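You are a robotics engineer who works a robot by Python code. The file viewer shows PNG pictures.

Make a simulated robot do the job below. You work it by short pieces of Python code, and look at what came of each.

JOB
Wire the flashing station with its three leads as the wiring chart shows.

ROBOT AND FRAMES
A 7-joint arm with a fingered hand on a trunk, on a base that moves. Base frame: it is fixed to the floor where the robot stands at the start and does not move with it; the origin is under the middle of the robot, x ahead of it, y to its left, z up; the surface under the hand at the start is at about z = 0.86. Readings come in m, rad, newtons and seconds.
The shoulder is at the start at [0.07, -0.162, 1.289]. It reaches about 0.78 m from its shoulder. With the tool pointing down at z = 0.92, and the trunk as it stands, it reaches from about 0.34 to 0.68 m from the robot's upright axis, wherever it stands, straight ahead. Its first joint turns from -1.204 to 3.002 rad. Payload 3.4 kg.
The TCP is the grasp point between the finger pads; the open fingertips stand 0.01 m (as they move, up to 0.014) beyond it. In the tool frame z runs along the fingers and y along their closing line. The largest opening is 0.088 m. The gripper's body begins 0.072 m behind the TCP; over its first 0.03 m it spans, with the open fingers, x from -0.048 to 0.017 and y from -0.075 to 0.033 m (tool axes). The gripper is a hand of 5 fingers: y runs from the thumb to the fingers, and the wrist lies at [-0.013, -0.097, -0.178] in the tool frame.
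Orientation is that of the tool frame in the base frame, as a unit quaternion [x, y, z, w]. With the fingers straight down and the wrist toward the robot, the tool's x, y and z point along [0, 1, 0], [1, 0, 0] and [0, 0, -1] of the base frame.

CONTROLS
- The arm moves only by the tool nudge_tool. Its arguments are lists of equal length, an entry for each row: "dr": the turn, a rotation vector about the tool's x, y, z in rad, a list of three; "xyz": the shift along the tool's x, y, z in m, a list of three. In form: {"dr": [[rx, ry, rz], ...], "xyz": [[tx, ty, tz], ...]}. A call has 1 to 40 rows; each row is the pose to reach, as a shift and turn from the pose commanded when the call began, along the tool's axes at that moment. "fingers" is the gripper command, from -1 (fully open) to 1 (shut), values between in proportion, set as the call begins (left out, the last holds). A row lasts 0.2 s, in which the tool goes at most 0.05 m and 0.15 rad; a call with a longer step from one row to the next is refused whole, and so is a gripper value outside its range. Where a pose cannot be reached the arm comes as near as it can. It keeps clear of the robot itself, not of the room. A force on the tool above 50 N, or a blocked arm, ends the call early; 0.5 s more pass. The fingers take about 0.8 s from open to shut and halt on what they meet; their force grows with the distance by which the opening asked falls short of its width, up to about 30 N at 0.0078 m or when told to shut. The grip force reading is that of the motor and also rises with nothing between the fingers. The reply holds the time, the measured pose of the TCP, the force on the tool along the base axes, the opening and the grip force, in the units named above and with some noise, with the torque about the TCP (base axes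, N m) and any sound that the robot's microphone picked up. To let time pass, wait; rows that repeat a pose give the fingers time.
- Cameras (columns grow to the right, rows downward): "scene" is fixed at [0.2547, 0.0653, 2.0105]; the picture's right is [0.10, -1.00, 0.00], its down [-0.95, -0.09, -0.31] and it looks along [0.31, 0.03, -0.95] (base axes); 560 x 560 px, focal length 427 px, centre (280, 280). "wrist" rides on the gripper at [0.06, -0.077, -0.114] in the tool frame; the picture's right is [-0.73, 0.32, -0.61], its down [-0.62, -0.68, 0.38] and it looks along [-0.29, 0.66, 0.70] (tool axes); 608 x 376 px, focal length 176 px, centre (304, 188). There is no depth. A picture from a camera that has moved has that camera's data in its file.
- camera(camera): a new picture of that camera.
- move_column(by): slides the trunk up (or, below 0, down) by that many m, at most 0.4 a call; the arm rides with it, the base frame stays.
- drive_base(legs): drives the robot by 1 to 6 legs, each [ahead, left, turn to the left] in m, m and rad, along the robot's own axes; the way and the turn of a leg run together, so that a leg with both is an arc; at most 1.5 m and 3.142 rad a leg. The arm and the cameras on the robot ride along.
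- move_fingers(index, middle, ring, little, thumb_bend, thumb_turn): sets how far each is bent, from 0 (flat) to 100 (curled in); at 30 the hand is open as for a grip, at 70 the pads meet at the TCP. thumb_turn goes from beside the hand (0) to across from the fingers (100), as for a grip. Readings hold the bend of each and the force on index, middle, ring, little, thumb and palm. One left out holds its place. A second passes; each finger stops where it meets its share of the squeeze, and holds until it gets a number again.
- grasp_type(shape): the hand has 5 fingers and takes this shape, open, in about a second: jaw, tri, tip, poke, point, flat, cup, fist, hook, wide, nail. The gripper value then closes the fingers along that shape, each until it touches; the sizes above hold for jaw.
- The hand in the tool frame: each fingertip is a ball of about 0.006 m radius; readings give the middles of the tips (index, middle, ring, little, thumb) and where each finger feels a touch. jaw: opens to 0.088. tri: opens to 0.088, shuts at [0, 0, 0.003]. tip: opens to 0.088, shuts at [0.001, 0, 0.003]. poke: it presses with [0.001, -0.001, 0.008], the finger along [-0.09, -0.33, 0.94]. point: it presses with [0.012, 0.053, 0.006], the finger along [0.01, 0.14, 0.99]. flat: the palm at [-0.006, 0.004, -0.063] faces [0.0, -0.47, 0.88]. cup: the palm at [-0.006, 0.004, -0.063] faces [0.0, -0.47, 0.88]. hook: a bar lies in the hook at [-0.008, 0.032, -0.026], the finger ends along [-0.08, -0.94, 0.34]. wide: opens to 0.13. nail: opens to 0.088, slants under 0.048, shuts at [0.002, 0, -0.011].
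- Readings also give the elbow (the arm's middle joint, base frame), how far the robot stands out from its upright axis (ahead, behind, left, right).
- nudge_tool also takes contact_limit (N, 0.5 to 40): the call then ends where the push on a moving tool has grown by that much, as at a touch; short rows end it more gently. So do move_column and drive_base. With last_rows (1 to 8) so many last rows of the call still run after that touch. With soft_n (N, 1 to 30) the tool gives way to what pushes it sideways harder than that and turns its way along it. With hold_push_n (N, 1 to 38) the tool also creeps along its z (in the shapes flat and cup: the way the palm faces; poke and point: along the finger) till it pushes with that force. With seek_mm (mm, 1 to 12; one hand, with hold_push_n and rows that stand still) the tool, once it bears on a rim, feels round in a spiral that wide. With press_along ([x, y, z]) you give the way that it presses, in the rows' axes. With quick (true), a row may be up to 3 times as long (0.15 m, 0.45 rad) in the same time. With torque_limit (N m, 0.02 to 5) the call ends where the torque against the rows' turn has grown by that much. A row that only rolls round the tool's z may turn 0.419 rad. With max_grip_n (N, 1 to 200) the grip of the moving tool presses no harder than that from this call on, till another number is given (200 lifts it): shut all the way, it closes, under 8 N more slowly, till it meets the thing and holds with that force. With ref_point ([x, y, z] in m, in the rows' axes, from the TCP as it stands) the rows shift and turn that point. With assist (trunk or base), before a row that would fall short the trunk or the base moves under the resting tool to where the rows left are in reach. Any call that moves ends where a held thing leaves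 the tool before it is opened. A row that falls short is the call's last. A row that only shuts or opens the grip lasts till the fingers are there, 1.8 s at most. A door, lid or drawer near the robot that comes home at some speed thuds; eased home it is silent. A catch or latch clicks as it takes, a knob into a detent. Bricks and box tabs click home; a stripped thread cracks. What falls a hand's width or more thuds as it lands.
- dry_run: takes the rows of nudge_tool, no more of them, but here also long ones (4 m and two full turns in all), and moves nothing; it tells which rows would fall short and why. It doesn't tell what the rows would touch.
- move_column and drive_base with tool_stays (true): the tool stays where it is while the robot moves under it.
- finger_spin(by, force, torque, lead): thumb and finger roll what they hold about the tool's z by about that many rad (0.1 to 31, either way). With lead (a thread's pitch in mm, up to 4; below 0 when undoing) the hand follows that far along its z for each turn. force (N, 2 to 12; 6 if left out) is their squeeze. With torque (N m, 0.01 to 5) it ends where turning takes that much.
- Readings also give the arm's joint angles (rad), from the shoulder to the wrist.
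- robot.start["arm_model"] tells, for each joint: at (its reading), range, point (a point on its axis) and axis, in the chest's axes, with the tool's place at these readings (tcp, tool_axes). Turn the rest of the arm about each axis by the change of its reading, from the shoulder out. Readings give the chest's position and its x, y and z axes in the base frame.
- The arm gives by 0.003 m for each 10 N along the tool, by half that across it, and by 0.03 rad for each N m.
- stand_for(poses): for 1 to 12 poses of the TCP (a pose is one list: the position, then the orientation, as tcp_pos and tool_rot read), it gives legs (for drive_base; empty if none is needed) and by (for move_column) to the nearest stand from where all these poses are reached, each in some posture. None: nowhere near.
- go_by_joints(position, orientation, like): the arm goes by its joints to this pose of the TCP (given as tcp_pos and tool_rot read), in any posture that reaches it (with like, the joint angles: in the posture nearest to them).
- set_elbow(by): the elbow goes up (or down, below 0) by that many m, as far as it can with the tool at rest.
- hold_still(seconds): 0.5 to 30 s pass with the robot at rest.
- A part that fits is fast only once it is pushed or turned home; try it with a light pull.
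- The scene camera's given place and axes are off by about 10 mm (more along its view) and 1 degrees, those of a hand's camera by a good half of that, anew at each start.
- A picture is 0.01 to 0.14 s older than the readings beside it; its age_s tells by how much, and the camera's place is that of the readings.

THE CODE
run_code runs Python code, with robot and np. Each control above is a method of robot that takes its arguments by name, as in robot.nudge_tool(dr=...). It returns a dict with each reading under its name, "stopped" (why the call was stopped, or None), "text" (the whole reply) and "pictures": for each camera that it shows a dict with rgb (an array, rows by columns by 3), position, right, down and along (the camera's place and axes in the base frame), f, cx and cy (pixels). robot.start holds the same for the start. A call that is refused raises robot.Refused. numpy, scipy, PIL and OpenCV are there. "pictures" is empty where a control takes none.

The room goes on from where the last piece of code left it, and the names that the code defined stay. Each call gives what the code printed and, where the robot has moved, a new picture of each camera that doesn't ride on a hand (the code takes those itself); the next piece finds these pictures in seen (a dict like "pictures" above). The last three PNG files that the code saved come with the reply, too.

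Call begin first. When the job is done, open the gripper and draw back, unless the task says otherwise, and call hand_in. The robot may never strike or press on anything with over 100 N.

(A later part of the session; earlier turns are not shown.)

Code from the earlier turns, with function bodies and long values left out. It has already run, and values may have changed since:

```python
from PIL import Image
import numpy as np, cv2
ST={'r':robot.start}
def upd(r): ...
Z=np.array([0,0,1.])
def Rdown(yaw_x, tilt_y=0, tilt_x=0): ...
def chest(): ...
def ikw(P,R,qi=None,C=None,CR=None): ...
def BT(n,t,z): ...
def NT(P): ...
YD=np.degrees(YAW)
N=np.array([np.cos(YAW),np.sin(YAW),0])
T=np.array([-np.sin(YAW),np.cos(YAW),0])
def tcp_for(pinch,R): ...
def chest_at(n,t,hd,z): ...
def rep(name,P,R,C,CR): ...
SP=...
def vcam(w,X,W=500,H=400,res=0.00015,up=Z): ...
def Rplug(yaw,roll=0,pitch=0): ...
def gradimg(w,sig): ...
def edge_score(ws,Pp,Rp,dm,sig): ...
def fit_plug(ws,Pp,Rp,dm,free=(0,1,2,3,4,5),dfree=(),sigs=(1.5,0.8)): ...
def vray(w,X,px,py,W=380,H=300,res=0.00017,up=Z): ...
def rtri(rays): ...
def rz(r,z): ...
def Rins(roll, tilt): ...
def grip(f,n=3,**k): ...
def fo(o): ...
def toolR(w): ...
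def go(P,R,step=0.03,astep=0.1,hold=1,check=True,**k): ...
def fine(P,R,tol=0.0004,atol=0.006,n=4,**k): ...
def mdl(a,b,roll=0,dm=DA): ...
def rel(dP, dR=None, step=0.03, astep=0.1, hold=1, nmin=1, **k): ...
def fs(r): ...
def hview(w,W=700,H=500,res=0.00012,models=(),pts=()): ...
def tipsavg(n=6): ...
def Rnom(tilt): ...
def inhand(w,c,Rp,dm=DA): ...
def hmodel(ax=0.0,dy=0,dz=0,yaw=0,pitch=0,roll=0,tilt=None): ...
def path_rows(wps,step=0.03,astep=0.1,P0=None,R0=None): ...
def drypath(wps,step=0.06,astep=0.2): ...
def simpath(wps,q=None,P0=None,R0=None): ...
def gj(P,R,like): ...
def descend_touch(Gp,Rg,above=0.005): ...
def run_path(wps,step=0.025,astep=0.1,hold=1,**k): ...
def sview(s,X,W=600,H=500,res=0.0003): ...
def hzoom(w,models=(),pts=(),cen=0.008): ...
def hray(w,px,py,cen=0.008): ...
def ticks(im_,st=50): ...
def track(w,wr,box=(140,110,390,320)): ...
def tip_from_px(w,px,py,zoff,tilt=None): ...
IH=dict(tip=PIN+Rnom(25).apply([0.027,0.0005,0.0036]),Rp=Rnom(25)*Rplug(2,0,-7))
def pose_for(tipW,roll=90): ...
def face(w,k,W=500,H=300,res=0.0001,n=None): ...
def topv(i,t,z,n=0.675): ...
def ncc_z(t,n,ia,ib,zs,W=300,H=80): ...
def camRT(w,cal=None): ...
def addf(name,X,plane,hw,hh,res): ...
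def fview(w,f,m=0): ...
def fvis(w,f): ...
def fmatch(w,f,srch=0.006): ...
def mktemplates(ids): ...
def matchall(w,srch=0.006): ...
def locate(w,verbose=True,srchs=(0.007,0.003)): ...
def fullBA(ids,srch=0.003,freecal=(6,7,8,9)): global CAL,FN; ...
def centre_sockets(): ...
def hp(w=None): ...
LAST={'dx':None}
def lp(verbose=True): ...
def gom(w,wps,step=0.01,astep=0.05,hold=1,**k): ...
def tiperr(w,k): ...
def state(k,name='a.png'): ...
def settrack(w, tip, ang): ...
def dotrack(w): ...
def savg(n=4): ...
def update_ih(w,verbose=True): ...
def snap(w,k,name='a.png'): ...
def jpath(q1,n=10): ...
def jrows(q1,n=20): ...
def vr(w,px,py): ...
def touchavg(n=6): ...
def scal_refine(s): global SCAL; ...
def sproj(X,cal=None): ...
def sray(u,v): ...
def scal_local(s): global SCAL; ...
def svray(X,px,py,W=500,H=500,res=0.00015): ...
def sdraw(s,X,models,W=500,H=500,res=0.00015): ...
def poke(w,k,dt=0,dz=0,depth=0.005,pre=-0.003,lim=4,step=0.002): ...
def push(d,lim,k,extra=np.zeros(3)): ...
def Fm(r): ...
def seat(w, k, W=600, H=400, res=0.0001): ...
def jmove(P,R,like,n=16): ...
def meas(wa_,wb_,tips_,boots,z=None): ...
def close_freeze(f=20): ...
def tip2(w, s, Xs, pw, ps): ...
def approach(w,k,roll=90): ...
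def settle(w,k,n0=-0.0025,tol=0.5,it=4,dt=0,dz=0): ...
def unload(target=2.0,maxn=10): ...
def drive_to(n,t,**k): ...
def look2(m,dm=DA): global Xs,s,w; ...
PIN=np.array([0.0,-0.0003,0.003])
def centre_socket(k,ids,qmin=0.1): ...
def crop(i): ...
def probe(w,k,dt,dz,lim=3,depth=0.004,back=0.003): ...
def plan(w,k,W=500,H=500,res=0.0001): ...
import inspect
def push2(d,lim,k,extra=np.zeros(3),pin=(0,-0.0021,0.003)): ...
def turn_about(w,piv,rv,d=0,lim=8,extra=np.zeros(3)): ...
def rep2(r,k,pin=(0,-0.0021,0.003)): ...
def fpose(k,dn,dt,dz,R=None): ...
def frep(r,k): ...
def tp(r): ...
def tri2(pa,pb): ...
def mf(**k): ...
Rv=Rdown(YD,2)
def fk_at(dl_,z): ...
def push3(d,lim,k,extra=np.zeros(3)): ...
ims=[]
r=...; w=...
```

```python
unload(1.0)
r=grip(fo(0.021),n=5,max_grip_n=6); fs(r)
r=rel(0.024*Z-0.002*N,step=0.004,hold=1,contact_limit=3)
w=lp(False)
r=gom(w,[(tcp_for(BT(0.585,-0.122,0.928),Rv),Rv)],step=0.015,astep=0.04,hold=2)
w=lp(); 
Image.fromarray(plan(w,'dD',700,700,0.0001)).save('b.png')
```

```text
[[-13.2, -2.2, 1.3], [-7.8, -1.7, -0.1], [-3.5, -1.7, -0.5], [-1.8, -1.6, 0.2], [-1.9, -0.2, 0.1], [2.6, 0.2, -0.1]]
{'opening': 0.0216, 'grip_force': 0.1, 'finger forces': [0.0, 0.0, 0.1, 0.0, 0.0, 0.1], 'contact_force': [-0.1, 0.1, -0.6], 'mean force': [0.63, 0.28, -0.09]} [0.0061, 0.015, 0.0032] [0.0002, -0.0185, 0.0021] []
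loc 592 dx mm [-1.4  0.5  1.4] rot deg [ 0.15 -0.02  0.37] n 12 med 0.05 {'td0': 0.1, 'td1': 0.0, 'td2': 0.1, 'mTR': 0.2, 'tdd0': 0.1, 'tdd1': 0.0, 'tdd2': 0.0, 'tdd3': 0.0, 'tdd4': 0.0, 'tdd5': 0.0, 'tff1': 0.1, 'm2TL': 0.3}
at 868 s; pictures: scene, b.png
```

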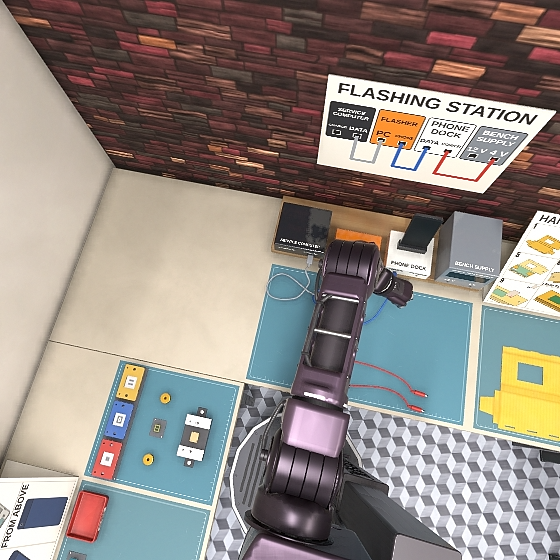

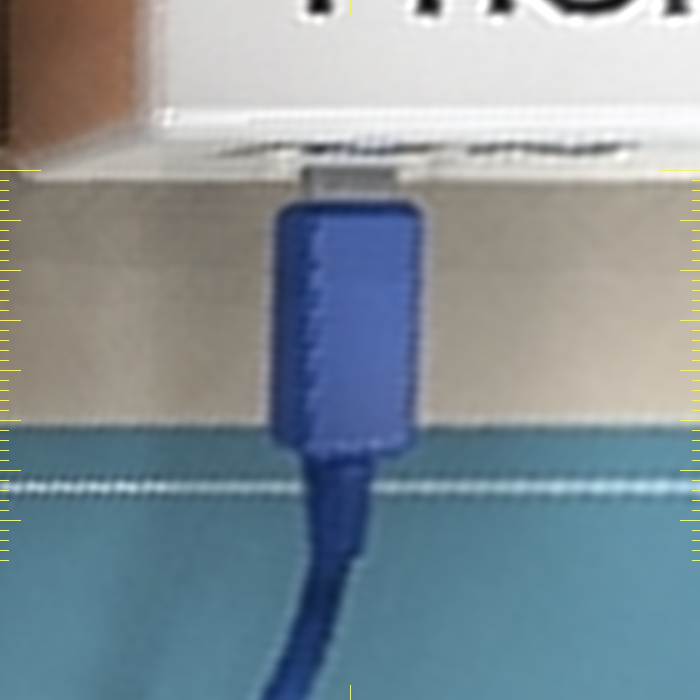

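```python
wb=w
r=upd(robot.grasp_type(shape='tip')); tp(r)
r=grip(fo(0.020),n=6,max_grip_n=6); tp(r); print(r['fingertips'])
Rk=Rdown(YD,30)
ft=np.array(r['fingertips']); FK=(ft[0]+ft[4])/2; print(FK)
def kpose(k,dn,dt,dz): return SP[k]+BT(dn,dt,dz)-Rk.apply(FK),Rk
simpath([kpose('dD',-0.06,0,0.025),kpose('dD',-0.036,0,0.0),kpose('dD',-0.025,0,0.0)])
r=gom(w,[kpose('dD',-0.06,0,0.025)],step=0.02,astep=0.06,hold=2)
w=lp(); wa=w; Xc=SP['dD']-0.02*N
Image.fromarray(np.hstack([ticks(vcam(wa,Xc,500,350,0.00015)),ticks(vcam(wb,Xc,500,350,0.00015))])).resize((2000,700),Image.LANCZOS).save('a.png')
```

```text
[32.0, 91.0, 95.0, 96.0, 35.0, 100.0] [[1.9, 45.4, 3.2], [-7.0, -3.8, -35.6], [0.2, -49.0, 0.4]] 0.0785
[61.0, 93.0, 95.0, 96.0, 61.0, 100.0] [[-0.6, 16.0, 1.7], [-6.0, -3.0, -40.0], [0.0, -16.4, 3.3]] 0.0194
[[-0.0006, 0.016, 0.0017], [-0.006, -0.003, -0.04], [-0.0212, -0.006, -0.0475], [-0.0307, -0.0067, -0.0513], [0.0, -0.0164, 0.0033]]
[-0.0003 -0.0002  0.0025]
[ 0.05  1.51 -1.86  1.53 -2.39  0.65  1.02] 0.0001 elbow [0.47 0.03 1.34] wrist [ 0.49 -0.03  1.08]
[ 0.05  1.41 -1.87  1.33 -2.25  0.57  0.89] 0.0 elbow [0.47 0.04 1.31] wrist [ 0.52 -0.03  1.06]
[ 0.05  1.4  -1.87  1.27 -2.19  0.54  0.82] 0.0 elbow [0.47 0.04 1.3 ] wrist [ 0.53 -0.03  1.06]
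loc 594 dx mm [-0.8  1.2  1.5] rot deg [0.13 0.09 0.32] n 23 med 0.09 {'l_fPh': 0.2, 's_dD': 0.2, 'l_dD': 0.1, 's_dP': 0.0, 'l_dP': 0.1, 'tf2': 0.1, 'tf3': 0.1, 'td0': 0.1, 'td1': 0.0, 'td2': 0.0, 'mTR': 0.0, 'tdd0': 0.1, 'tdd1': 0.1, 'tdd2': 0.0, 'tdd3': 0.1, 'tdd4': 0.1, 'tdd5': 0.0, 'tff0': 0.1, 'tff1': 0.1, 'm2TL': 0.2, 'sup0': 0.3, 'dis0': 0.1, 'dis2': 0.1}
at 874 s; pictures: scene, a.png
```

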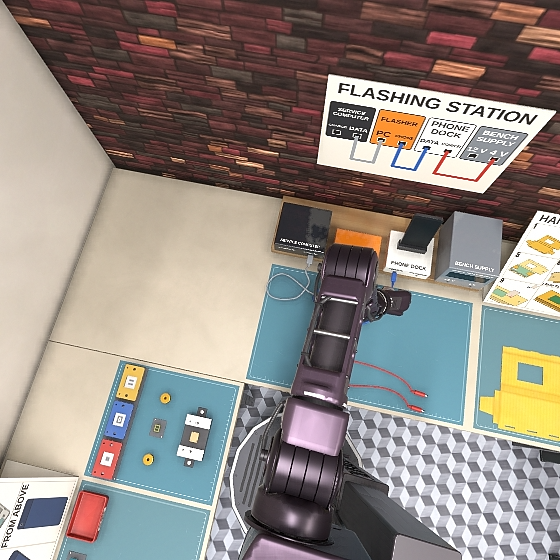

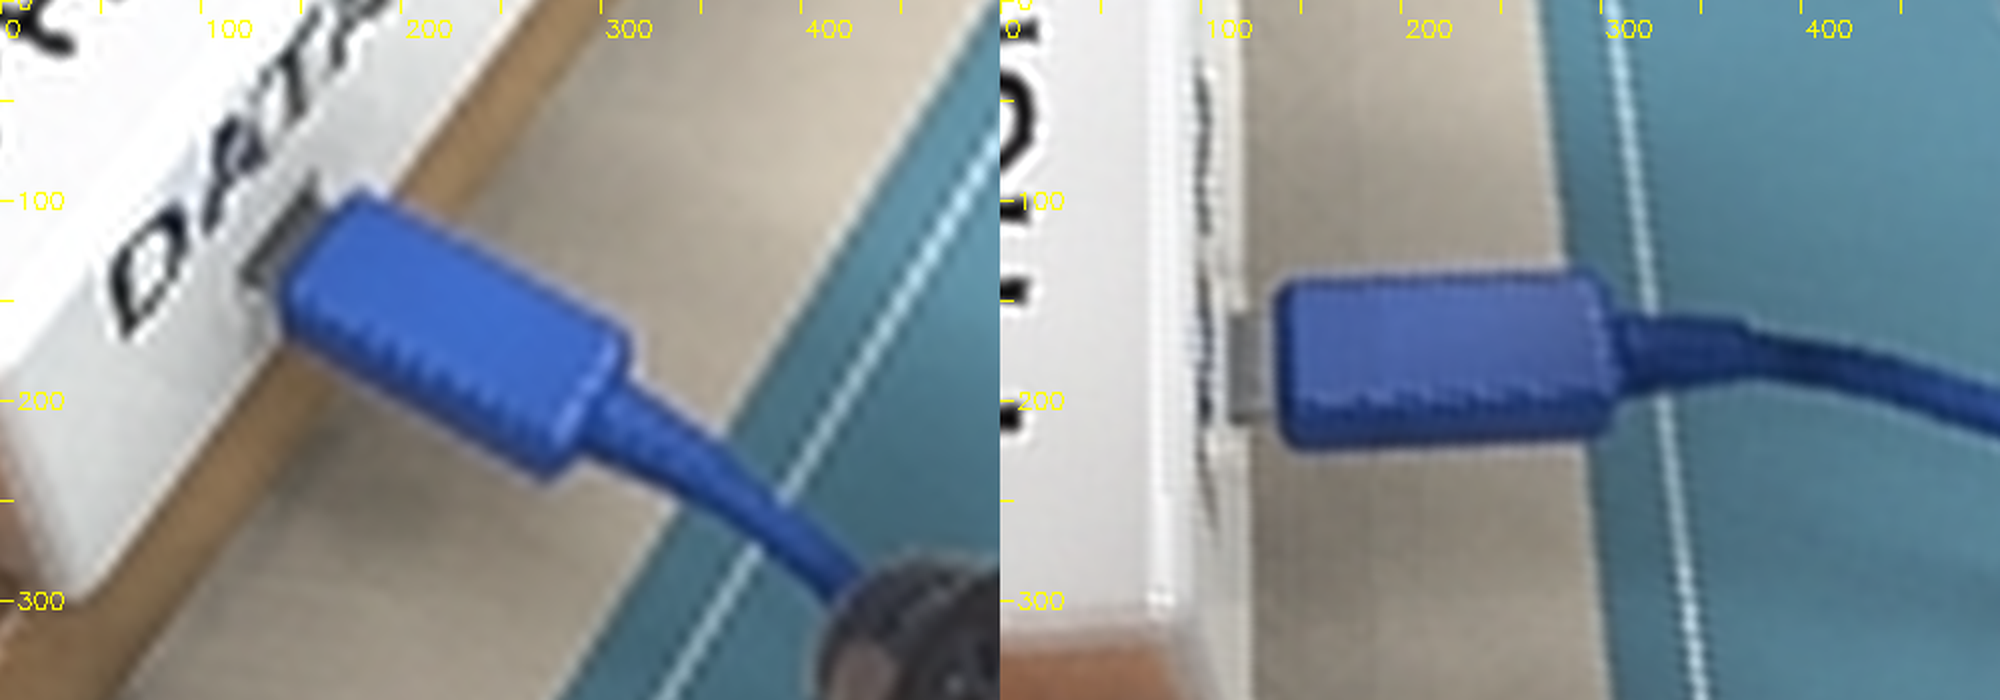

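```python
def tri2(pa,pb,k='dD'):
    X,e=rtri([vr(wa,*pa),vr(wb,*pb)]); print((NT(X-SP[k])*1000).round(1),(e*1000).round(2)); return X
be=tri2((356,230),(373,174))
bb=tri2((298,201),(311,171))
bo=NT(be-SP['dD'])*0.9
r=gom(w,[kpose('dD',-0.040,bo[1],0.012)],step=0.006,hold=1,contact_limit=2); w=lp(False)
r=gom(w,[kpose('dD',-0.0365,bo[1],bo[2])],step=0.003,hold=2,contact_limit=2); w=lp(False)
P,R=hp(w); print(NT(P+R.apply(FK)-SP['dD'])*1000,Fm(r))
i1=plan(w,'dD',600,700)
r=grip(fo(0.010),n=5,max_grip_n=6); tp(r); print(r['finger forces'])
w=lp(False); i2=plan(w,'dD',600,700)
Image.fromarray(np.hstack([i1,i2])).save('a.png')
```

```text
[-38.4   1.    0.6] [0.56 0.56]
[-29.    1.3   2.2] [0. 0.]
[-36.1094   0.4446   0.9669] [0.1874 0.446  0.06  ]
[63.0, 93.0, 95.0, 96.0, 66.0, 100.0] [[-0.1, 12.0, 4.4], [-6.0, -3.0, -40.0], [-0.1, -12.0, 2.5]] 0.0085
[0.0, 0.0, 0.1, 0.0, 0.1, 0.1]
at 879 s; pictures: scene, a.png
```

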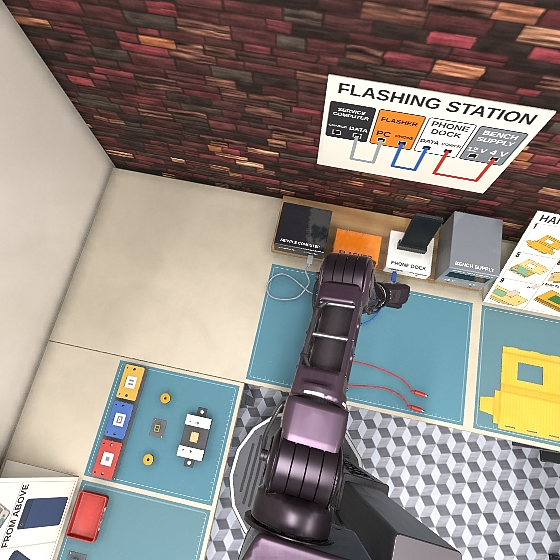

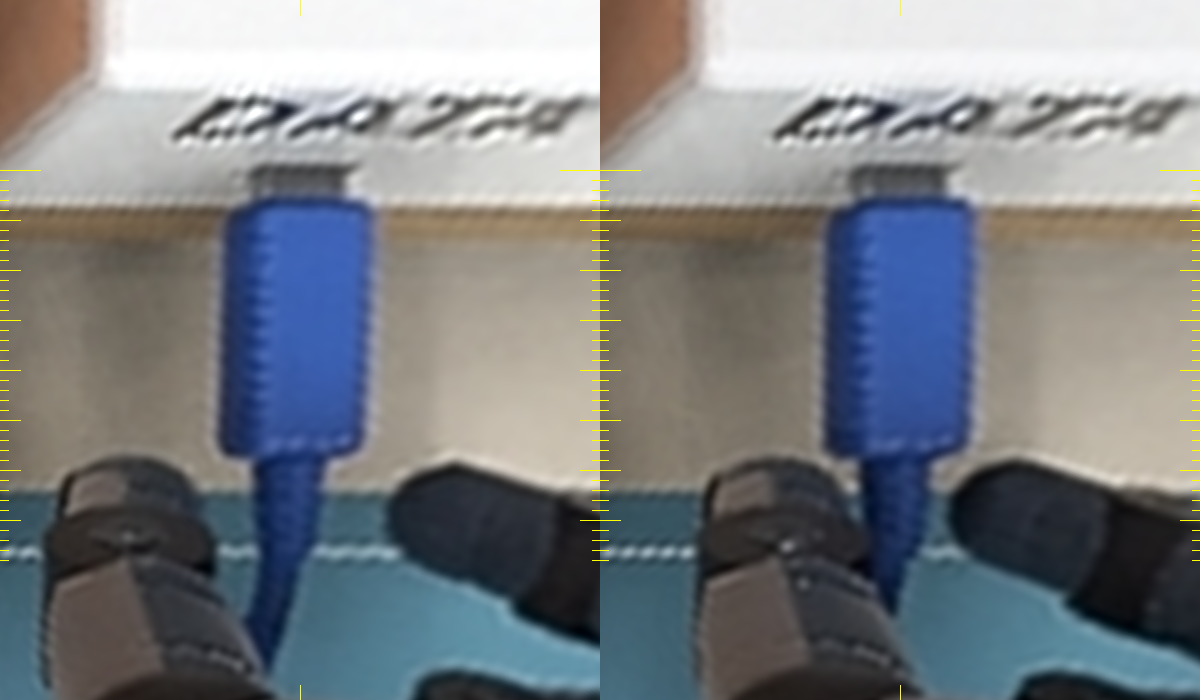

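```python
r=grip(fo(0.0035),n=5,max_grip_n=4); tp(r); print(r['finger forces'],Fm(r))
w=lp(False); i1=plan(w,'dD',600,700)
r=upd(robot.move_fingers(little=100)); tp(r); print(r['finger forces'],Fm(r),r.get('touch'))
w=lp(False); i2=plan(w,'dD',600,700)
Image.fromarray(np.hstack([i1,i2])).save('a.png')
```

```text
[70.0, 98.0, 99.0, 100.0, 68.0, 100.0] [[1.7, 6.4, 3.4], [-7.1, -3.1, -45.1], [-0.2, -8.0, 1.7]] 0.0041
[2.6, 0.0, 0.0, 0.1, 2.3, 0.0] [-0.3445 -0.314   0.26  ]
[69.0, 98.0, 99.0, 100.0, 68.0, 100.0] [[1.7, 6.4, 3.4], [-7.1, -3.1, -45.1], [-0.2, -8.0, 1.7]] 0.0001
[2.7, 0.0, 0.0, 0.0, 2.1, 0.0] [-0.9166 -0.0009  0.2   ] [[0.0022, 0.0031, 0.0059], None, None, None, [0.0, -0.0038, 0.0048]]
at 881 s; pictures: scene, a.png
```

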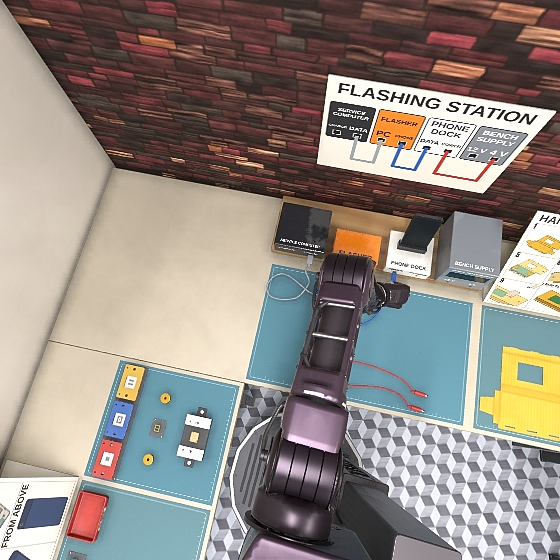

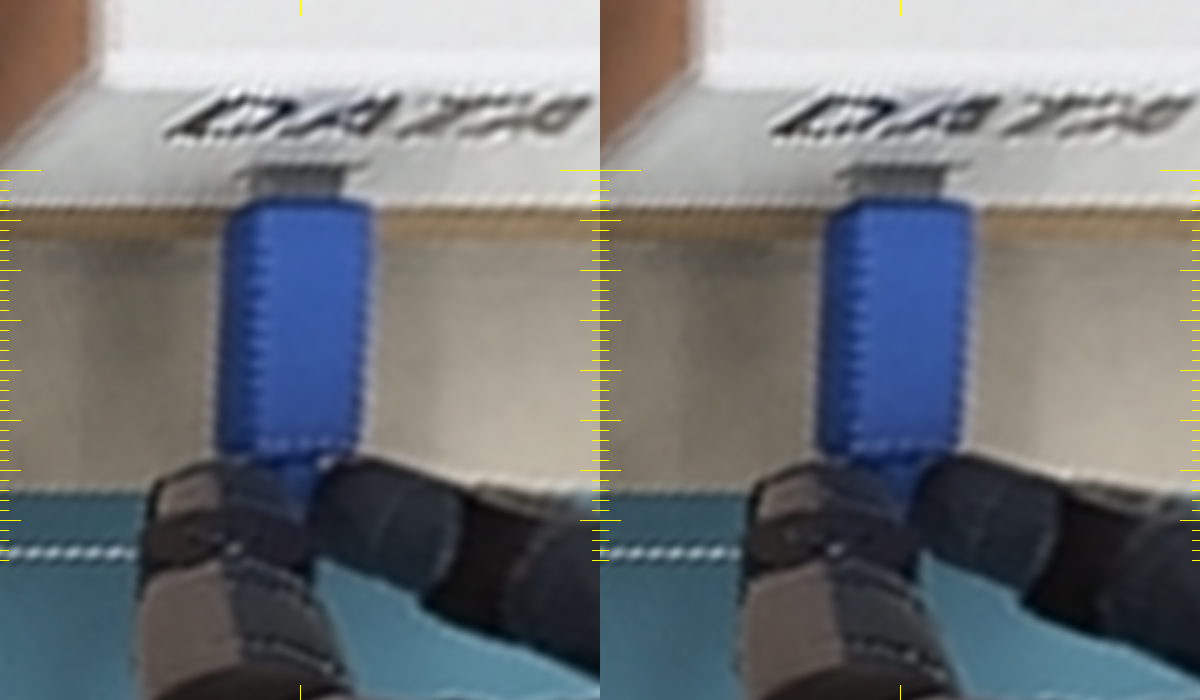

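```python
r=grip(fo(0.011),n=4,max_grip_n=4); tp(r)
w=lp(False)
r=gom(w,[kpose('dD',-0.0365,0.0008,-0.0022)],step=0.002,hold=2,contact_limit=2); w=lp(False)
P,R=hp(w); print(NT(P+R.apply(FK)-SP['dD'])*1000,Fm(r)); i1=plan(w,'dD',600,700)
r=grip(fo(0.0035),n=5,max_grip_n=4); tp(r); print(r['finger forces'],Fm(r))
r=upd(robot.move_fingers(little=100)); tp(r); print(r['finger forces'],Fm(r),r.get('touch'))
ta=touchavg(4); ft=np.array(r['fingertips']); w=lp(False); P,R=hp(w)
print(NT(R.apply(ta[0]-ft[0]))*1000,NT(R.apply(ta[2]-ft[4]))*1000)
i2=plan(w,'dD',600,700)
Image.fromarray(np.hstack([i1,i2])).save('a.png')
```

```text
[65.0, 93.0, 96.0, 96.0, 64.0, 100.0] [[-0.6, 10.4, 3.4], [-7.1, -2.6, -40.6], [0.2, -12.1, 2.0]] 0.0124
[-36.9634   0.2173  -2.142 ] [-0.039  0.237 -0.1  ]
[69.0, 98.0, 100.0, 100.0, 67.0, 100.0] [[1.4, 7.2, 3.2], [-7.2, -3.5, -46.3], [0.7, -7.4, 1.9]] 0.0068
[2.3, 0.0, 0.0, 0.0, 2.1, 0.1] [-0.0114 -0.0719 -0.11  ]
[69.0, 98.0, 100.0, 100.0, 67.0, 100.0] [[1.4, 7.2, 3.2], [-7.2, -3.5, -46.3], [0.7, -7.4, 1.9]] 0.0003
[2.3, 0.0, 0.0, 0.0, 2.1, 0.0] [-0.5995 -0.1234 -0.01  ] [[0.0024, 0.0032, 0.0033], None, None, None, [0.0004, -0.0034, 0.0025]]
[0.6172 4.3506 0.118 ] [ 0.6295 -4.2002 -0.3836]
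at 888 s; pictures: scene, a.png
```

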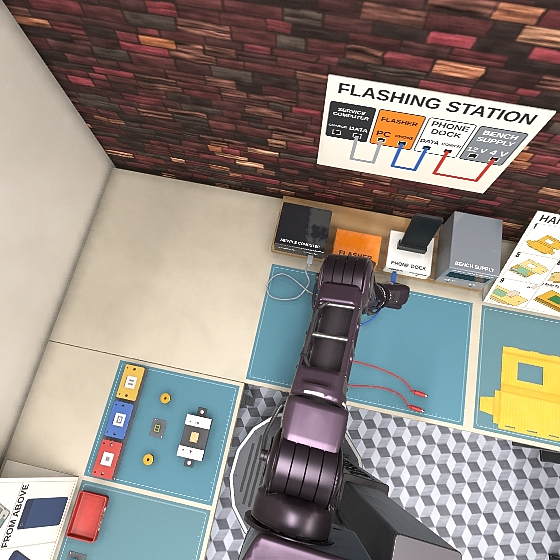

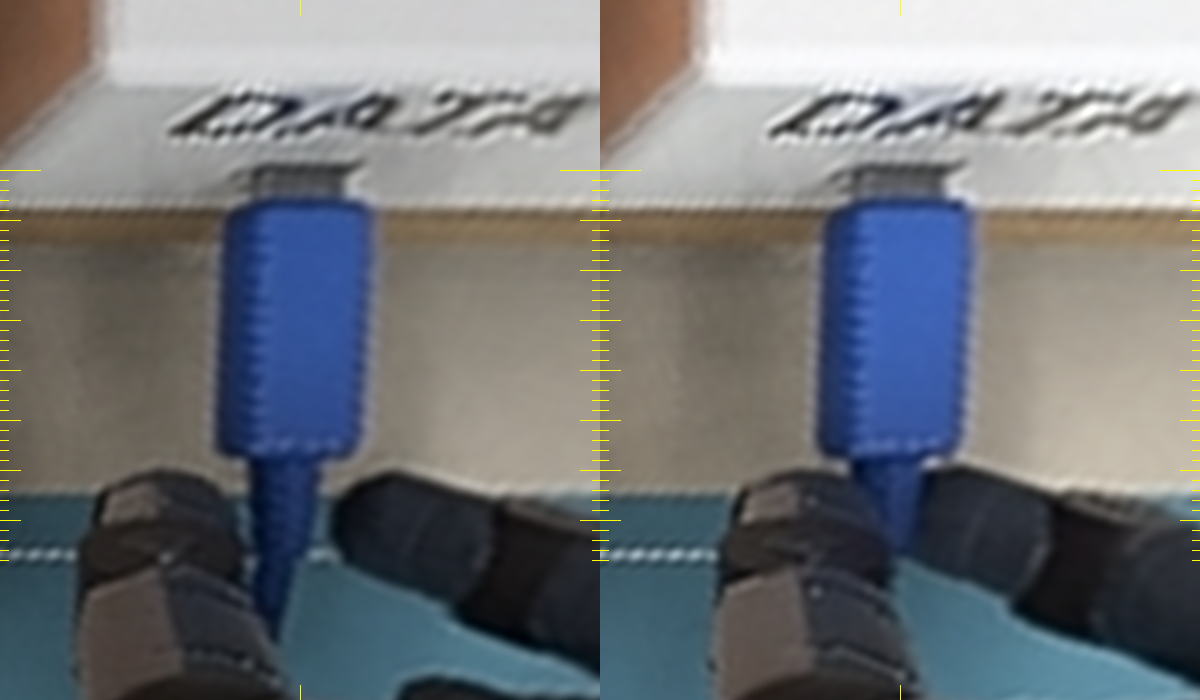

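```python
def push4(d,lim,k,extra=np.zeros(3)):
    r=rel(d*N+extra,step=0.001,hold=2,contact_limit=lim)
    w=lp(False); P,R=hp(w); ft=np.array(r['fingertips'])
    print('F',Fm(r).round(1),r['finger forces'],[l for l in r['text'].split('\n') if 'heard' in l],'idx',(NT(P+R.apply(ft[0])-SP[k])*1000).round(1),'thumb',(NT(P+R.apply(ft[4])-SP[k])*1000).round(1),'FK',(NT(P+R.apply(FK)-SP[k])*1000).round(1))
    return w,r
ims=[]
w,r=push4(0.0015,4,'dD',extra=0.0015*Z); ims.append(plan(w,'dD',400,600))
for i in range(2):
    w,r=push4(0.0025,6,'dD'); ims.append(plan(w,'dD',400,600))
    f=Fm(r)
    if f[0]<-12 or abs(f[1])>3.5: break
Image.fromarray(np.hstack(ims)).save('b.png')
```

```text
F [-2.4 -0.3 -0.4] [2.9, 0.0, 0.0, 0.0, 2.2, 0.0] [] idx [-34.4  -6.8  -0.4] thumb [-35.7   7.8   0.4] FK [-36.3   0.6  -0.6]
F [-4.8 -0.5 -0.3] [4.4, 0.0, 0.1, 0.0, 2.4, 0.1] [] idx [-33.2  -7.2  -0.3] thumb [-36.1   8.5   0.1] FK [-35.    0.3  -0.5]
F [-7.9 -1.4 -0.2] [7.4, 0.1, 0.0, 0.0, 2.0, 0.1] [] idx [-32.4  -8.2   0. ] thumb [-34.8   7.4   0.4] FK [-33.6  -0.   -0.3]
at 892 s; pictures: scene, b.png
```

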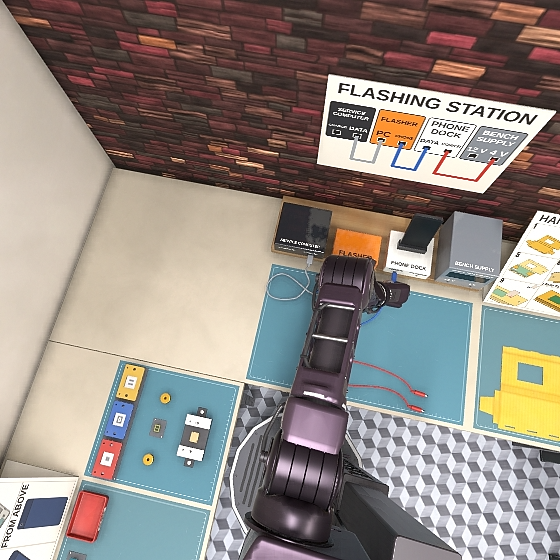

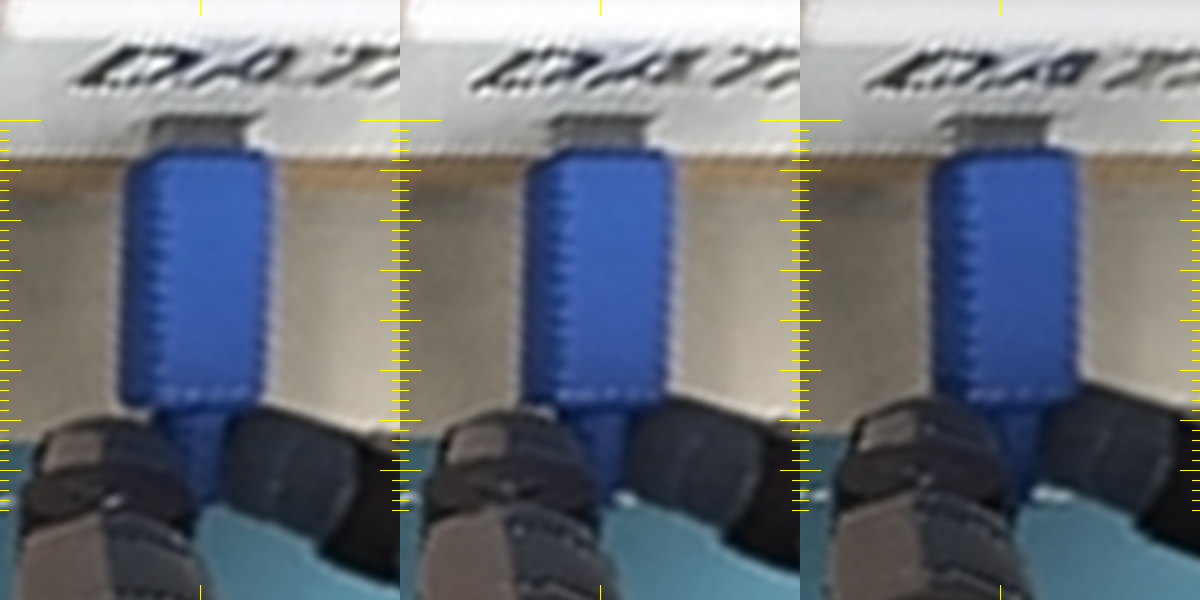

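```python
def rep4(r,k):
    w=lp(False); P,R=hp(w); ft=np.array(r['fingertips'])
    print('F',Fm(r).round(1),r['finger forces'],[l for l in r['text'].split('\n') if 'heard' in l],'idx',(NT(P+R.apply(ft[0])-SP[k])*1000).round(1),'thumb',(NT(P+R.apply(ft[4])-SP[k])*1000).round(1),'FK',(NT(P+R.apply(FK)-SP[k])*1000).round(1))
    return w
ims=[]
P,R=hp(w)
r=turn_about(w,P+R.apply(FK),-6*Z,d=0.0005,lim=6,extra=0.0004*T); w=rep4(r,'dD'); ims.append(plan(w,'dD',400,600))
for i in range(2):
    w,r=push4(0.002,6,'dD',extra=0.0002*T); ims.append(plan(w,'dD',400,600))
    f=Fm(r)
    if f[0]<-14 or abs(f[1])>3.5: break
Image.fromarray(np.hstack(ims)).save('b.png')
```

```text
F [-7.9 -0.8 -0.4] [6.7, 0.0, 0.0, 0.0, 2.3, 0.0] [] idx [-32.6  -6.9  -0. ] thumb [-34.8   7.7   0.6] FK [-32.9   1.4  -0.3]
F [-10.3  -1.   -0.2] [8.3, 0.0, 0.0, 0.0, 2.7, 0.0] [] idx [-31.5  -7.7  -0.5] thumb [-34.1   7.4   0.6] FK [-32.2   1.   -0.4]
F [-7.7  0.  -0.3] [2.1, 0.0, 0.0, 0.0, 5.8, 0.0] [] idx [-27.9  -7.8  -1.3] thumb [-32.2  11.4  -1.6] FK [-27.9   2.5  -0.4]
at 896 s; pictures: scene, b.png
```

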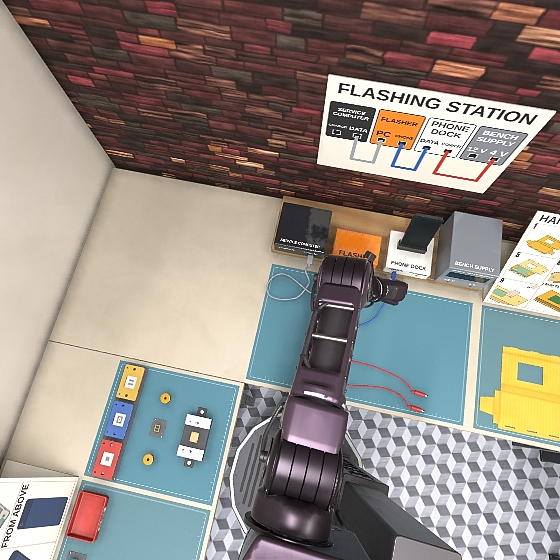

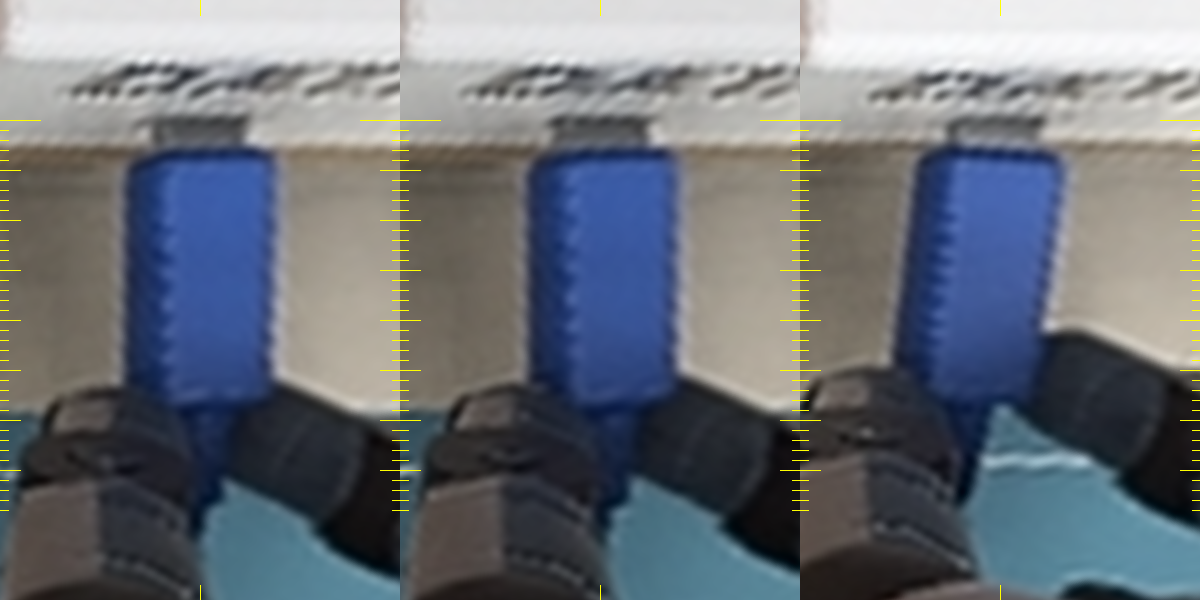

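```python
r=rel(-0.003*N-0.001*T,step=0.001,hold=1); w=rep4(r,'dD')
r=grip(fo(0.022),n=5,max_grip_n=6); tp(r)
r=rel(0.024*Z-0.004*N,step=0.004,hold=1,contact_limit=3)
w=lp(False)
r=gom(w,[(tcp_for(BT(0.585,-0.122,0.935),Rv),Rv)],step=0.015,astep=0.06,hold=2)
w=lp(); wb=w
Image.fromarray(plan(w,'dD',700,700,0.0001)).save('b.png')
for tl in (35,):
  R_=Rins(90,tl); print(NT(R_.apply([1,0,0])),NT(R_.apply([0,1,0])),NT(R_.apply([0,0,1])))
  P_=tcp_for(SP['dD']-0.017*N,R_)
  for hd in (-20,0,20,45,70,80):
    for zc in (1.2,1.3,1.38):
        C,CR=chest_at(0,0,hd,zc); rep((hd,zc),P_,R_,C,CR)
```

```text
F [-3.8  1.6 -0.6] [1.3, 0.1, 0.1, 0.1, 4.1, 0.1] [] idx [-29.1  -8.7  -1. ] thumb [-33.2  10.7  -1.9] FK [-29.2   1.5  -0.2]
[59.0, 93.0, 95.0, 96.0, 61.0, 100.0] [[0.0, 17.5, 3.9], [-6.5, -2.9, -39.7], [0.4, -18.0, 3.0]] 0.0209
loc 618 dx mm [-0.2  1.9  0.3] rot deg [ 0.12 -0.02  0.27] n 13 med 0.07 {'tf3': 0.1, 'td0': 0.1, 'td1': 0.0, 'td2': 0.1, 'mTR': 0.1, 'tdd0': 0.1, 'tdd1': 0.1, 'tdd2': 0.0, 'tdd3': 0.0, 'tdd4': 0.1, 'tdd5': 0.0, 'tff1': 0.1, 'm2TL': 0.2}
[ 0.8192 -0.5736  0.    ] [ 0. -0. -1.] [ 0.5736  0.8192 -0.    ]
(-20, 1.2) 12 0.77 [ 1.21  0.37 -1.61  0.89 -0.8   0.63 -1.24] [ 0.28 -0.32  1.09]
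(-20, 1.3) 0
(-20, 1.38) 0
(0, 1.2) 12 0.95 [ 1.11  0.92 -1.55  1.28 -0.83  0.46 -1.15] [ 0.3  -0.35  1.11]
(0, 1.3) 12 0.84 [ 0.94  0.71 -1.54  0.88 -0.42  0.52 -1.67] [ 0.31 -0.3   1.15]
(0, 1.38) 0
(20, 1.2) 11 1.05 [ 0.62  1.39 -1.17  1.46 -0.48  0.36 -1.43] [ 0.32 -0.35  1.14]
(20, 1.3) 9 0.95 [ 0.4   1.12 -0.98  1.11 -0.38  0.46 -1.74] [ 0.32 -0.31  1.16]
(20, 1.38) 10 0.5 [ 0.38  0.74 -0.57  0.54 -0.74  0.77 -1.87] [ 0.32 -0.24  1.17]
(45, 1.2) 11 0.48 [ 0.89  1.81 -2.03  1.46  0.89  0.63 -2.53] [ 0.38 -0.27  1.22]
(45, 1.3) 11 0.51 [ 0.54  1.44 -2.05  1.12 -1.85 -0.9   0.44] [ 0.42 -0.21  1.24]
(45, 1.38) 7 0.51 [-0.25  0.85  0.06  0.55 -0.52  0.85 -2.01] [ 0.34 -0.21  1.18]
(70, 1.2) 5 0.11 [ 1.61  2.46 -2.38  1.21  0.08  0.73 -2.  ] [ 0.32 -0.24  1.17]
(70, 1.3) 9 0.09 [-0.76  1.2  -1.28  0.79 -1.46 -1.32  0.61] [ 0.42 -0.12  1.19]
(70, 1.38) 0
(80, 1.2) 2 0.05 [-1.1   0.34  1.4   1.03 -1.    1.09 -1.48] [ 0.28 -0.2   1.07]
(80, 1.3) 9 0.1 [-0.94  0.88 -0.96  0.4  -1.65 -1.31  0.83] [ 0.38 -0.11  1.16]
(80, 1.38) 0
at 904 s; pictures: scene, b.png
```

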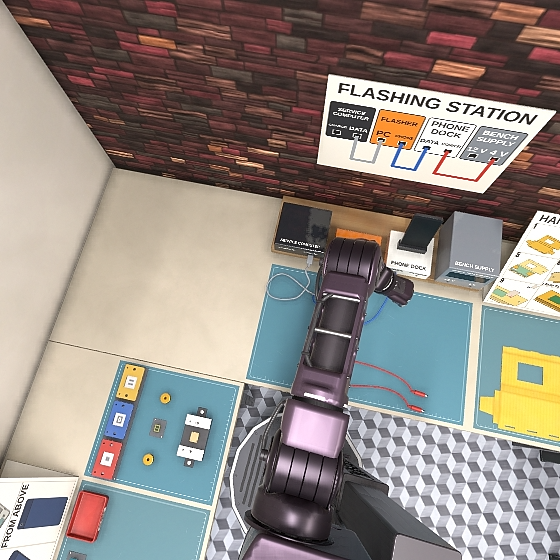

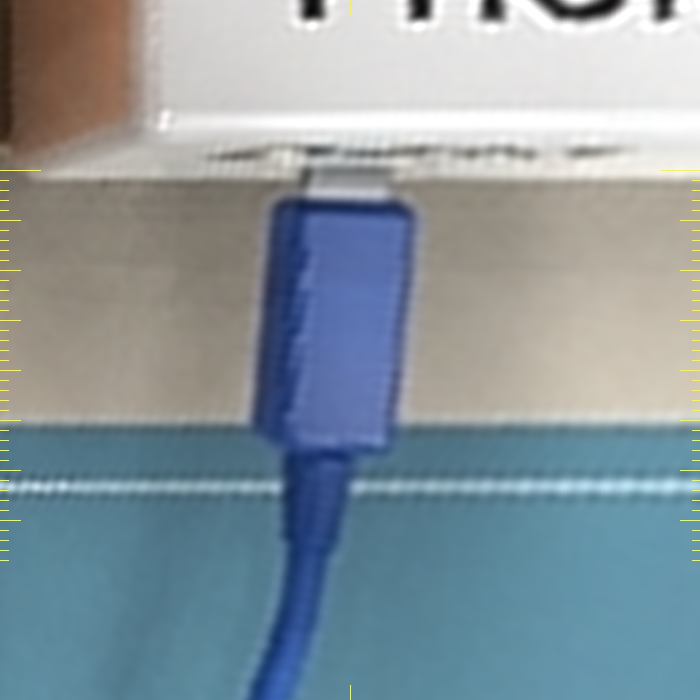

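```python
r=upd(robot.grasp_type(shape='tri')); r=grip(fo(0.024),n=4,max_grip_n=6)
Pm=BT(0.50,-0.16,0.99); Rm=Rdown(YD,15)
r=go(Pm,Rm); print(r['joint angles'],r['chest position'])
q=np.array(r['joint angles'])
for hd in (70,60,50,40,30,20):
    C,CR=chest_at(0,0,hd,1.33); q,e,pts=ikw(Pm,Rm,q,C,CR); print(hd,q.round(2),round(e,4),NT(pts[3]).round(2),NT(pts[5]).round(2))
C,CR=chest_at(0,0,20,1.27)
for ro in (0,15,30,45,60,75,90):
    q,e,pts=ikw(Pm+(BT(0.56,-0.17,0.93)-Pm)*ro/90,Rins(ro,15+ro*20/90),q,C,CR); print(ro,q.round(2),round(e,4),NT(pts[3]).round(2),NT(pts[5]).round(2))
```

```text
[0.12, 1.737, -2.054, 1.941, -2.615, 0.557, 1.073] [0.0048, -0.0034, 1.3829]
70 [ 0.11  1.96 -1.76  2.1  -2.38  0.74  0.65] 0.0 [ 0.46 -0.05  1.42] [ 0.44 -0.06  1.16]
60 [ 0.11  1.94 -1.47  2.15 -2.27  0.98  0.45] 0.0 [ 0.45 -0.12  1.41] [ 0.44 -0.06  1.16]
50 [ 0.14  1.83 -1.21  2.16 -2.22  1.25  0.28] 0.0 [ 0.43 -0.19  1.39] [ 0.44 -0.06  1.16]
40 [-0.62  1.81 -0.31  2.14 -2.17  1.36  0.24] 0.0 [ 0.42 -0.22  1.37] [ 0.44 -0.06  1.16]
30 [-1.1   2.06  0.19  2.09 -2.08  1.32  0.28] 0.0001 [ 0.43 -0.21  1.37] [ 0.44 -0.06  1.16]
20 [-1.1   2.52  0.1   2.05 -1.9   1.03  0.34] 0.0149 [ 0.43 -0.16  1.42] [ 0.44 -0.07  1.17]
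0 [-0.94  2.52  0.09  2.12 -1.81  1.1   0.26] 0.0 [ 0.41 -0.17  1.4 ] [ 0.44 -0.06  1.16]
15 [-0.83  2.31  0.01  2.14 -2.    0.93  0.28] 0.0001 [ 0.39 -0.23  1.39] [ 0.44 -0.11  1.16]
30 [-0.71  2.1  -0.09  2.11 -2.14  0.75  0.26] 0.0002 [ 0.36 -0.29  1.37] [ 0.44 -0.16  1.16]
45 [-0.56  1.91 -0.23  2.04 -2.19  0.52  0.19] 0.0 [ 0.33 -0.34  1.34] [ 0.44 -0.21  1.14]
60 [-0.49  1.8  -0.36  1.92 -2.14  0.21  0.12] 0.0 [ 0.32 -0.36  1.31] [ 0.44 -0.25  1.11]
75 [-0.78  1.79 -0.23  1.76 -2.09 -0.19  0.18] 0.0 [ 0.33 -0.35  1.29] [ 0.45 -0.28  1.07]
90 [-1.1   1.82 -0.07  1.6  -1.9  -0.56  0.17] 0.0383 [ 0.34 -0.34  1.28] [ 0.45 -0.32  1.04]
at 908 s; pictures: scene
```

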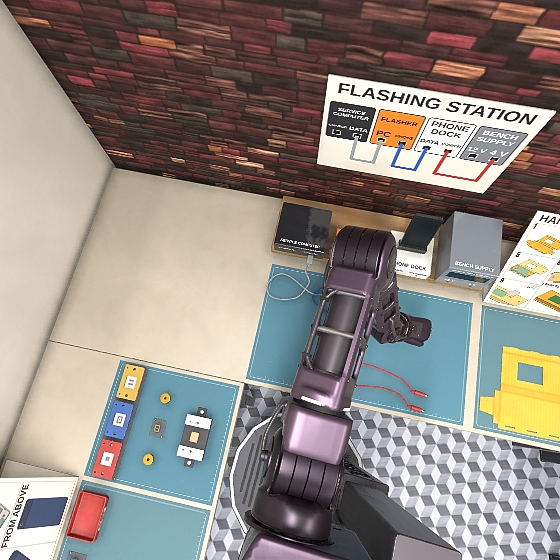

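```python
q=np.array(r['joint angles'])
for ro in (0,10,20,30):
    C,CR=chest(); q,e,pts=ikw(Pm,Rins(ro,15),q,C,CR); print(ro,q.round(2),round(e,4),NT(pts[3]).round(2),NT(pts[5]).round(2))
for hd in (70,60,50,42):
    C,CR=chest_at(0,0,hd,1.36); q,e,pts=ikw(Pm,Rins(30,15),q,C,CR); print('hd',hd,q.round(2),round(e,4),NT(pts[3]).round(2),NT(pts[5]).round(2))
C,CR=chest_at(0,0,42,1.28)
for ro in (30,45,60,75,90):
    q,e,pts=ikw(Pm+(BT(0.56,-0.17,0.93)-Pm)*(ro-30)/60,Rins(ro,15+(ro-30)*20/60),q,C,CR); print(ro,q.round(2),round(e,4),NT(pts[3]).round(2),NT(pts[5]).round(2))
q,e,pts=ikw(P_,R_,q,C,CR); print(ro,q.round(2),round(e,4),NT(pts[3]).round(2),NT(pts[5]).round(2))
```

```text
0 [ 0.12  1.73 -2.05  1.93 -2.61  0.56  1.08] 0.0 [0.48 0.02 1.4 ] [ 0.44 -0.06  1.16]
10 [ 0.65  1.87 -2.52  1.92 -2.81  0.47  1.1 ] 0.005 [ 0.46 -0.02  1.43] [ 0.44 -0.09  1.17]
20 [ 0.74  2.02 -2.52  1.91 -2.81  0.33  0.98] 0.0284 [ 0.45 -0.06  1.46] [ 0.46 -0.1   1.2 ]
30 [ 0.83  2.18 -2.52  1.9  -2.81  0.19  0.85] 0.0478 [ 0.42 -0.09  1.48] [ 0.46 -0.12  1.22]
hd 70 [ 0.89  2.17 -2.44  1.92 -2.81  0.25  0.7 ] 0.0001 [ 0.4  -0.16  1.44] [ 0.44 -0.16  1.18]
hd 60 [ 0.64  2.03 -2.1   2.   -2.72  0.34  0.64] 0.0 [ 0.41 -0.19  1.44] [ 0.44 -0.16  1.18]
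hd 50 [ 0.39  1.93 -1.69  2.04 -2.52  0.46  0.46] 0.0 [ 0.4  -0.22  1.44] [ 0.44 -0.16  1.18]
hd 42 [ 0.3   1.86 -1.41  2.06 -2.35  0.61  0.24] 0.0002 [ 0.39 -0.26  1.42] [ 0.44 -0.16  1.18]
30 [ 0.27  2.11 -1.29  2.2  -2.09  0.58  0.05] 0.0 [ 0.36 -0.26  1.41] [ 0.44 -0.16  1.18]
45 [ 0.43  2.07 -1.55  2.08 -2.21  0.24  0.13] 0.0 [ 0.35 -0.28  1.39] [ 0.44 -0.21  1.16]
60 [ 0.68  2.01 -1.84  1.91 -2.26 -0.07  0.19] 0.0 [ 0.34 -0.3   1.36] [ 0.44 -0.25  1.12]
75 [ 0.9   1.91 -2.13  1.72 -2.18 -0.4   0.21] 0.0 [ 0.34 -0.3   1.32] [ 0.45 -0.29  1.08]
90 [ 1.05  1.73 -2.47  1.5  -1.98 -0.83  0.26] 0.0 [ 0.37 -0.28  1.28] [ 0.45 -0.31  1.03]
90 [ 1.05  1.48 -2.46  1.22 -1.91 -0.82  0.44] 0.0 [ 0.42 -0.23  1.24] [ 0.52 -0.26  1.  ]
at 908 s; pictures: none, as the robot has not moved
```

```python
def turn_to(hd):
    h0=ST['r']['robot x, y, heading'][2]
    r=upd(robot.drive_base(legs=[[0,0,float(np.radians(hd)-h0)]],tool_stays=True)); print(r['stopped'],np.degrees(r['robot x, y, heading'][2]).round(1),r['robot x, y, heading'],r['joint angles'],r['chest position']); return r
r=turn_to(62)
r=go(Pm,Rins(30,15)); print(r['joint angles'])
r=turn_to(35)
r=upd(robot.move_column(by=-0.08,tool_stays=True)); print(r['stopped'],r['joint angles'],r['chest position'])
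wps=[(Pm+(BT(0.55,-0.165,0.94)-Pm)*(ro-30)/60,Rins(ro,15+(ro-30)*20/60)) for ro in (45,60,75,90)]
simpath(wps+[(P_,R_)])
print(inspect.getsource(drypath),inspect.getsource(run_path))
```

```text
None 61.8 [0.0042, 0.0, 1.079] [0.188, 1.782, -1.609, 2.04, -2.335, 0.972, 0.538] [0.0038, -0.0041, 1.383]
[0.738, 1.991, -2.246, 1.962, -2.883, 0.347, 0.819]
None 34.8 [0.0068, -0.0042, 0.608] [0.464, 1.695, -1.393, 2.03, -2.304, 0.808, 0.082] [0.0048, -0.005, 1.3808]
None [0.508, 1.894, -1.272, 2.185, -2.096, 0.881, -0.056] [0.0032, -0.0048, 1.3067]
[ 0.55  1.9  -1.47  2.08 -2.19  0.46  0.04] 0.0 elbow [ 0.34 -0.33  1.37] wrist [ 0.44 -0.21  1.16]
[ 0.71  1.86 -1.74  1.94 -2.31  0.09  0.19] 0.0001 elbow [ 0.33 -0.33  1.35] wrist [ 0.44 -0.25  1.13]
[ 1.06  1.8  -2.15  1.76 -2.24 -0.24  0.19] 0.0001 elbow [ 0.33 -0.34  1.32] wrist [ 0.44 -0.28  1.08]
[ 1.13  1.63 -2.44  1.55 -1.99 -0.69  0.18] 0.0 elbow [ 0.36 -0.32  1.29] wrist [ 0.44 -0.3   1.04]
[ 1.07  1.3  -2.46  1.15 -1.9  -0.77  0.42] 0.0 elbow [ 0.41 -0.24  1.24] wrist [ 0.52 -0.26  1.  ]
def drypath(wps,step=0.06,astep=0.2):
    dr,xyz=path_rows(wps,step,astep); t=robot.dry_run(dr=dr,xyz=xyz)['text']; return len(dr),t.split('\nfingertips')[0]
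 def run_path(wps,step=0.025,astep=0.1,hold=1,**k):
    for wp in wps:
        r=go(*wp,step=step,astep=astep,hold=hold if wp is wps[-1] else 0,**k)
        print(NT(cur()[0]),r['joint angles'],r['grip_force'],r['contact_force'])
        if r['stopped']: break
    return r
at 919 s; pictures: scene
```

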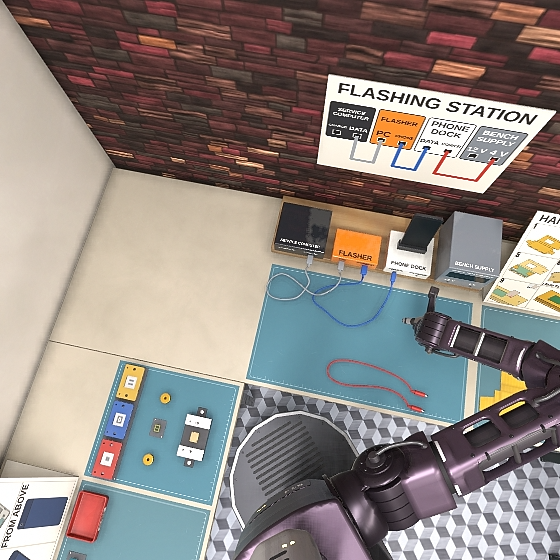

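```python
r=grip(fo(0.018),n=4,max_grip_n=6); tp(r)
print(drypath(wps+[(P_,R_)]))
r=run_path(wps)
LAST['dx']=None; w=lp(); wa=w
P,R=hp(w); print(NT(P+R.apply(PIN)-SP['dD'])*1000)
Xc=SP['dD']-0.02*N
Image.fromarray(np.hstack([ticks(vcam(wa,Xc,500,350,0.00015)),ticks(vcam(wb,Xc,500,350,0.00015))])).resize((2000,700),Image.LANCZOS).save('a.png')
Image.fromarray(w['rgb']).resize((1216,752),Image.LANCZOS).save('b.png')
```

```text
[62.0, 62.0, 95.0, 96.0, 62.0, 100.0] [[6.8, 14.5, 2.7], [-7.2, 15.5, 3.6], [0.9, -15.9, 1.3]] 0.0189
(10, 'every row is in reach')
[ 0.5128 -0.1631  0.9784] [0.555, 1.916, -1.468, 2.093, -2.182, 0.463, 0.033] 0.0 [-0.1, 0.3, 0.6]
[ 0.5264 -0.1633  0.9647] [0.702, 1.873, -1.728, 1.943, -2.272, 0.084, 0.154] 0.1 [-0.6, 0.1, -0.7]
[ 0.5374 -0.1643  0.9528] [0.979, 1.806, -2.084, 1.775, -2.171, -0.246, 0.127] 0.0 [0.4, -0.1, -1.0]
[ 0.5508 -0.1671  0.9402] [0.967, 1.642, -2.279, 1.567, -1.983, -0.693, 0.182] 0.1 [0.8, 0.4, 0.7]
loc 627 dx mm [ 0.2 -0.8 -2.2] rot deg [ 0.18 -0.17  0.53] n 32 med 0.12 {'l_fPh': 0.0, 'l_dD': 0.0, 's_dP': 0.1, 'l_dP': 0.1, 's_V12': 0.2, 'tf3': 0.1, 'td0': 0.1, 'td1': 0.0, 'td2': 0.0, 'tdd0': 0.2, 'tdd1': 0.1, 'tdd2': 0.0, 'tdd3': 0.1, 'tdd4': 0.1, 'tdd5': 0.0, 'dis0': 0.3, 'dis2': 0.2}
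[-104.0419  -41.1606   33.7308]
at 926 s; pictures: scene, a.png, b.png
```

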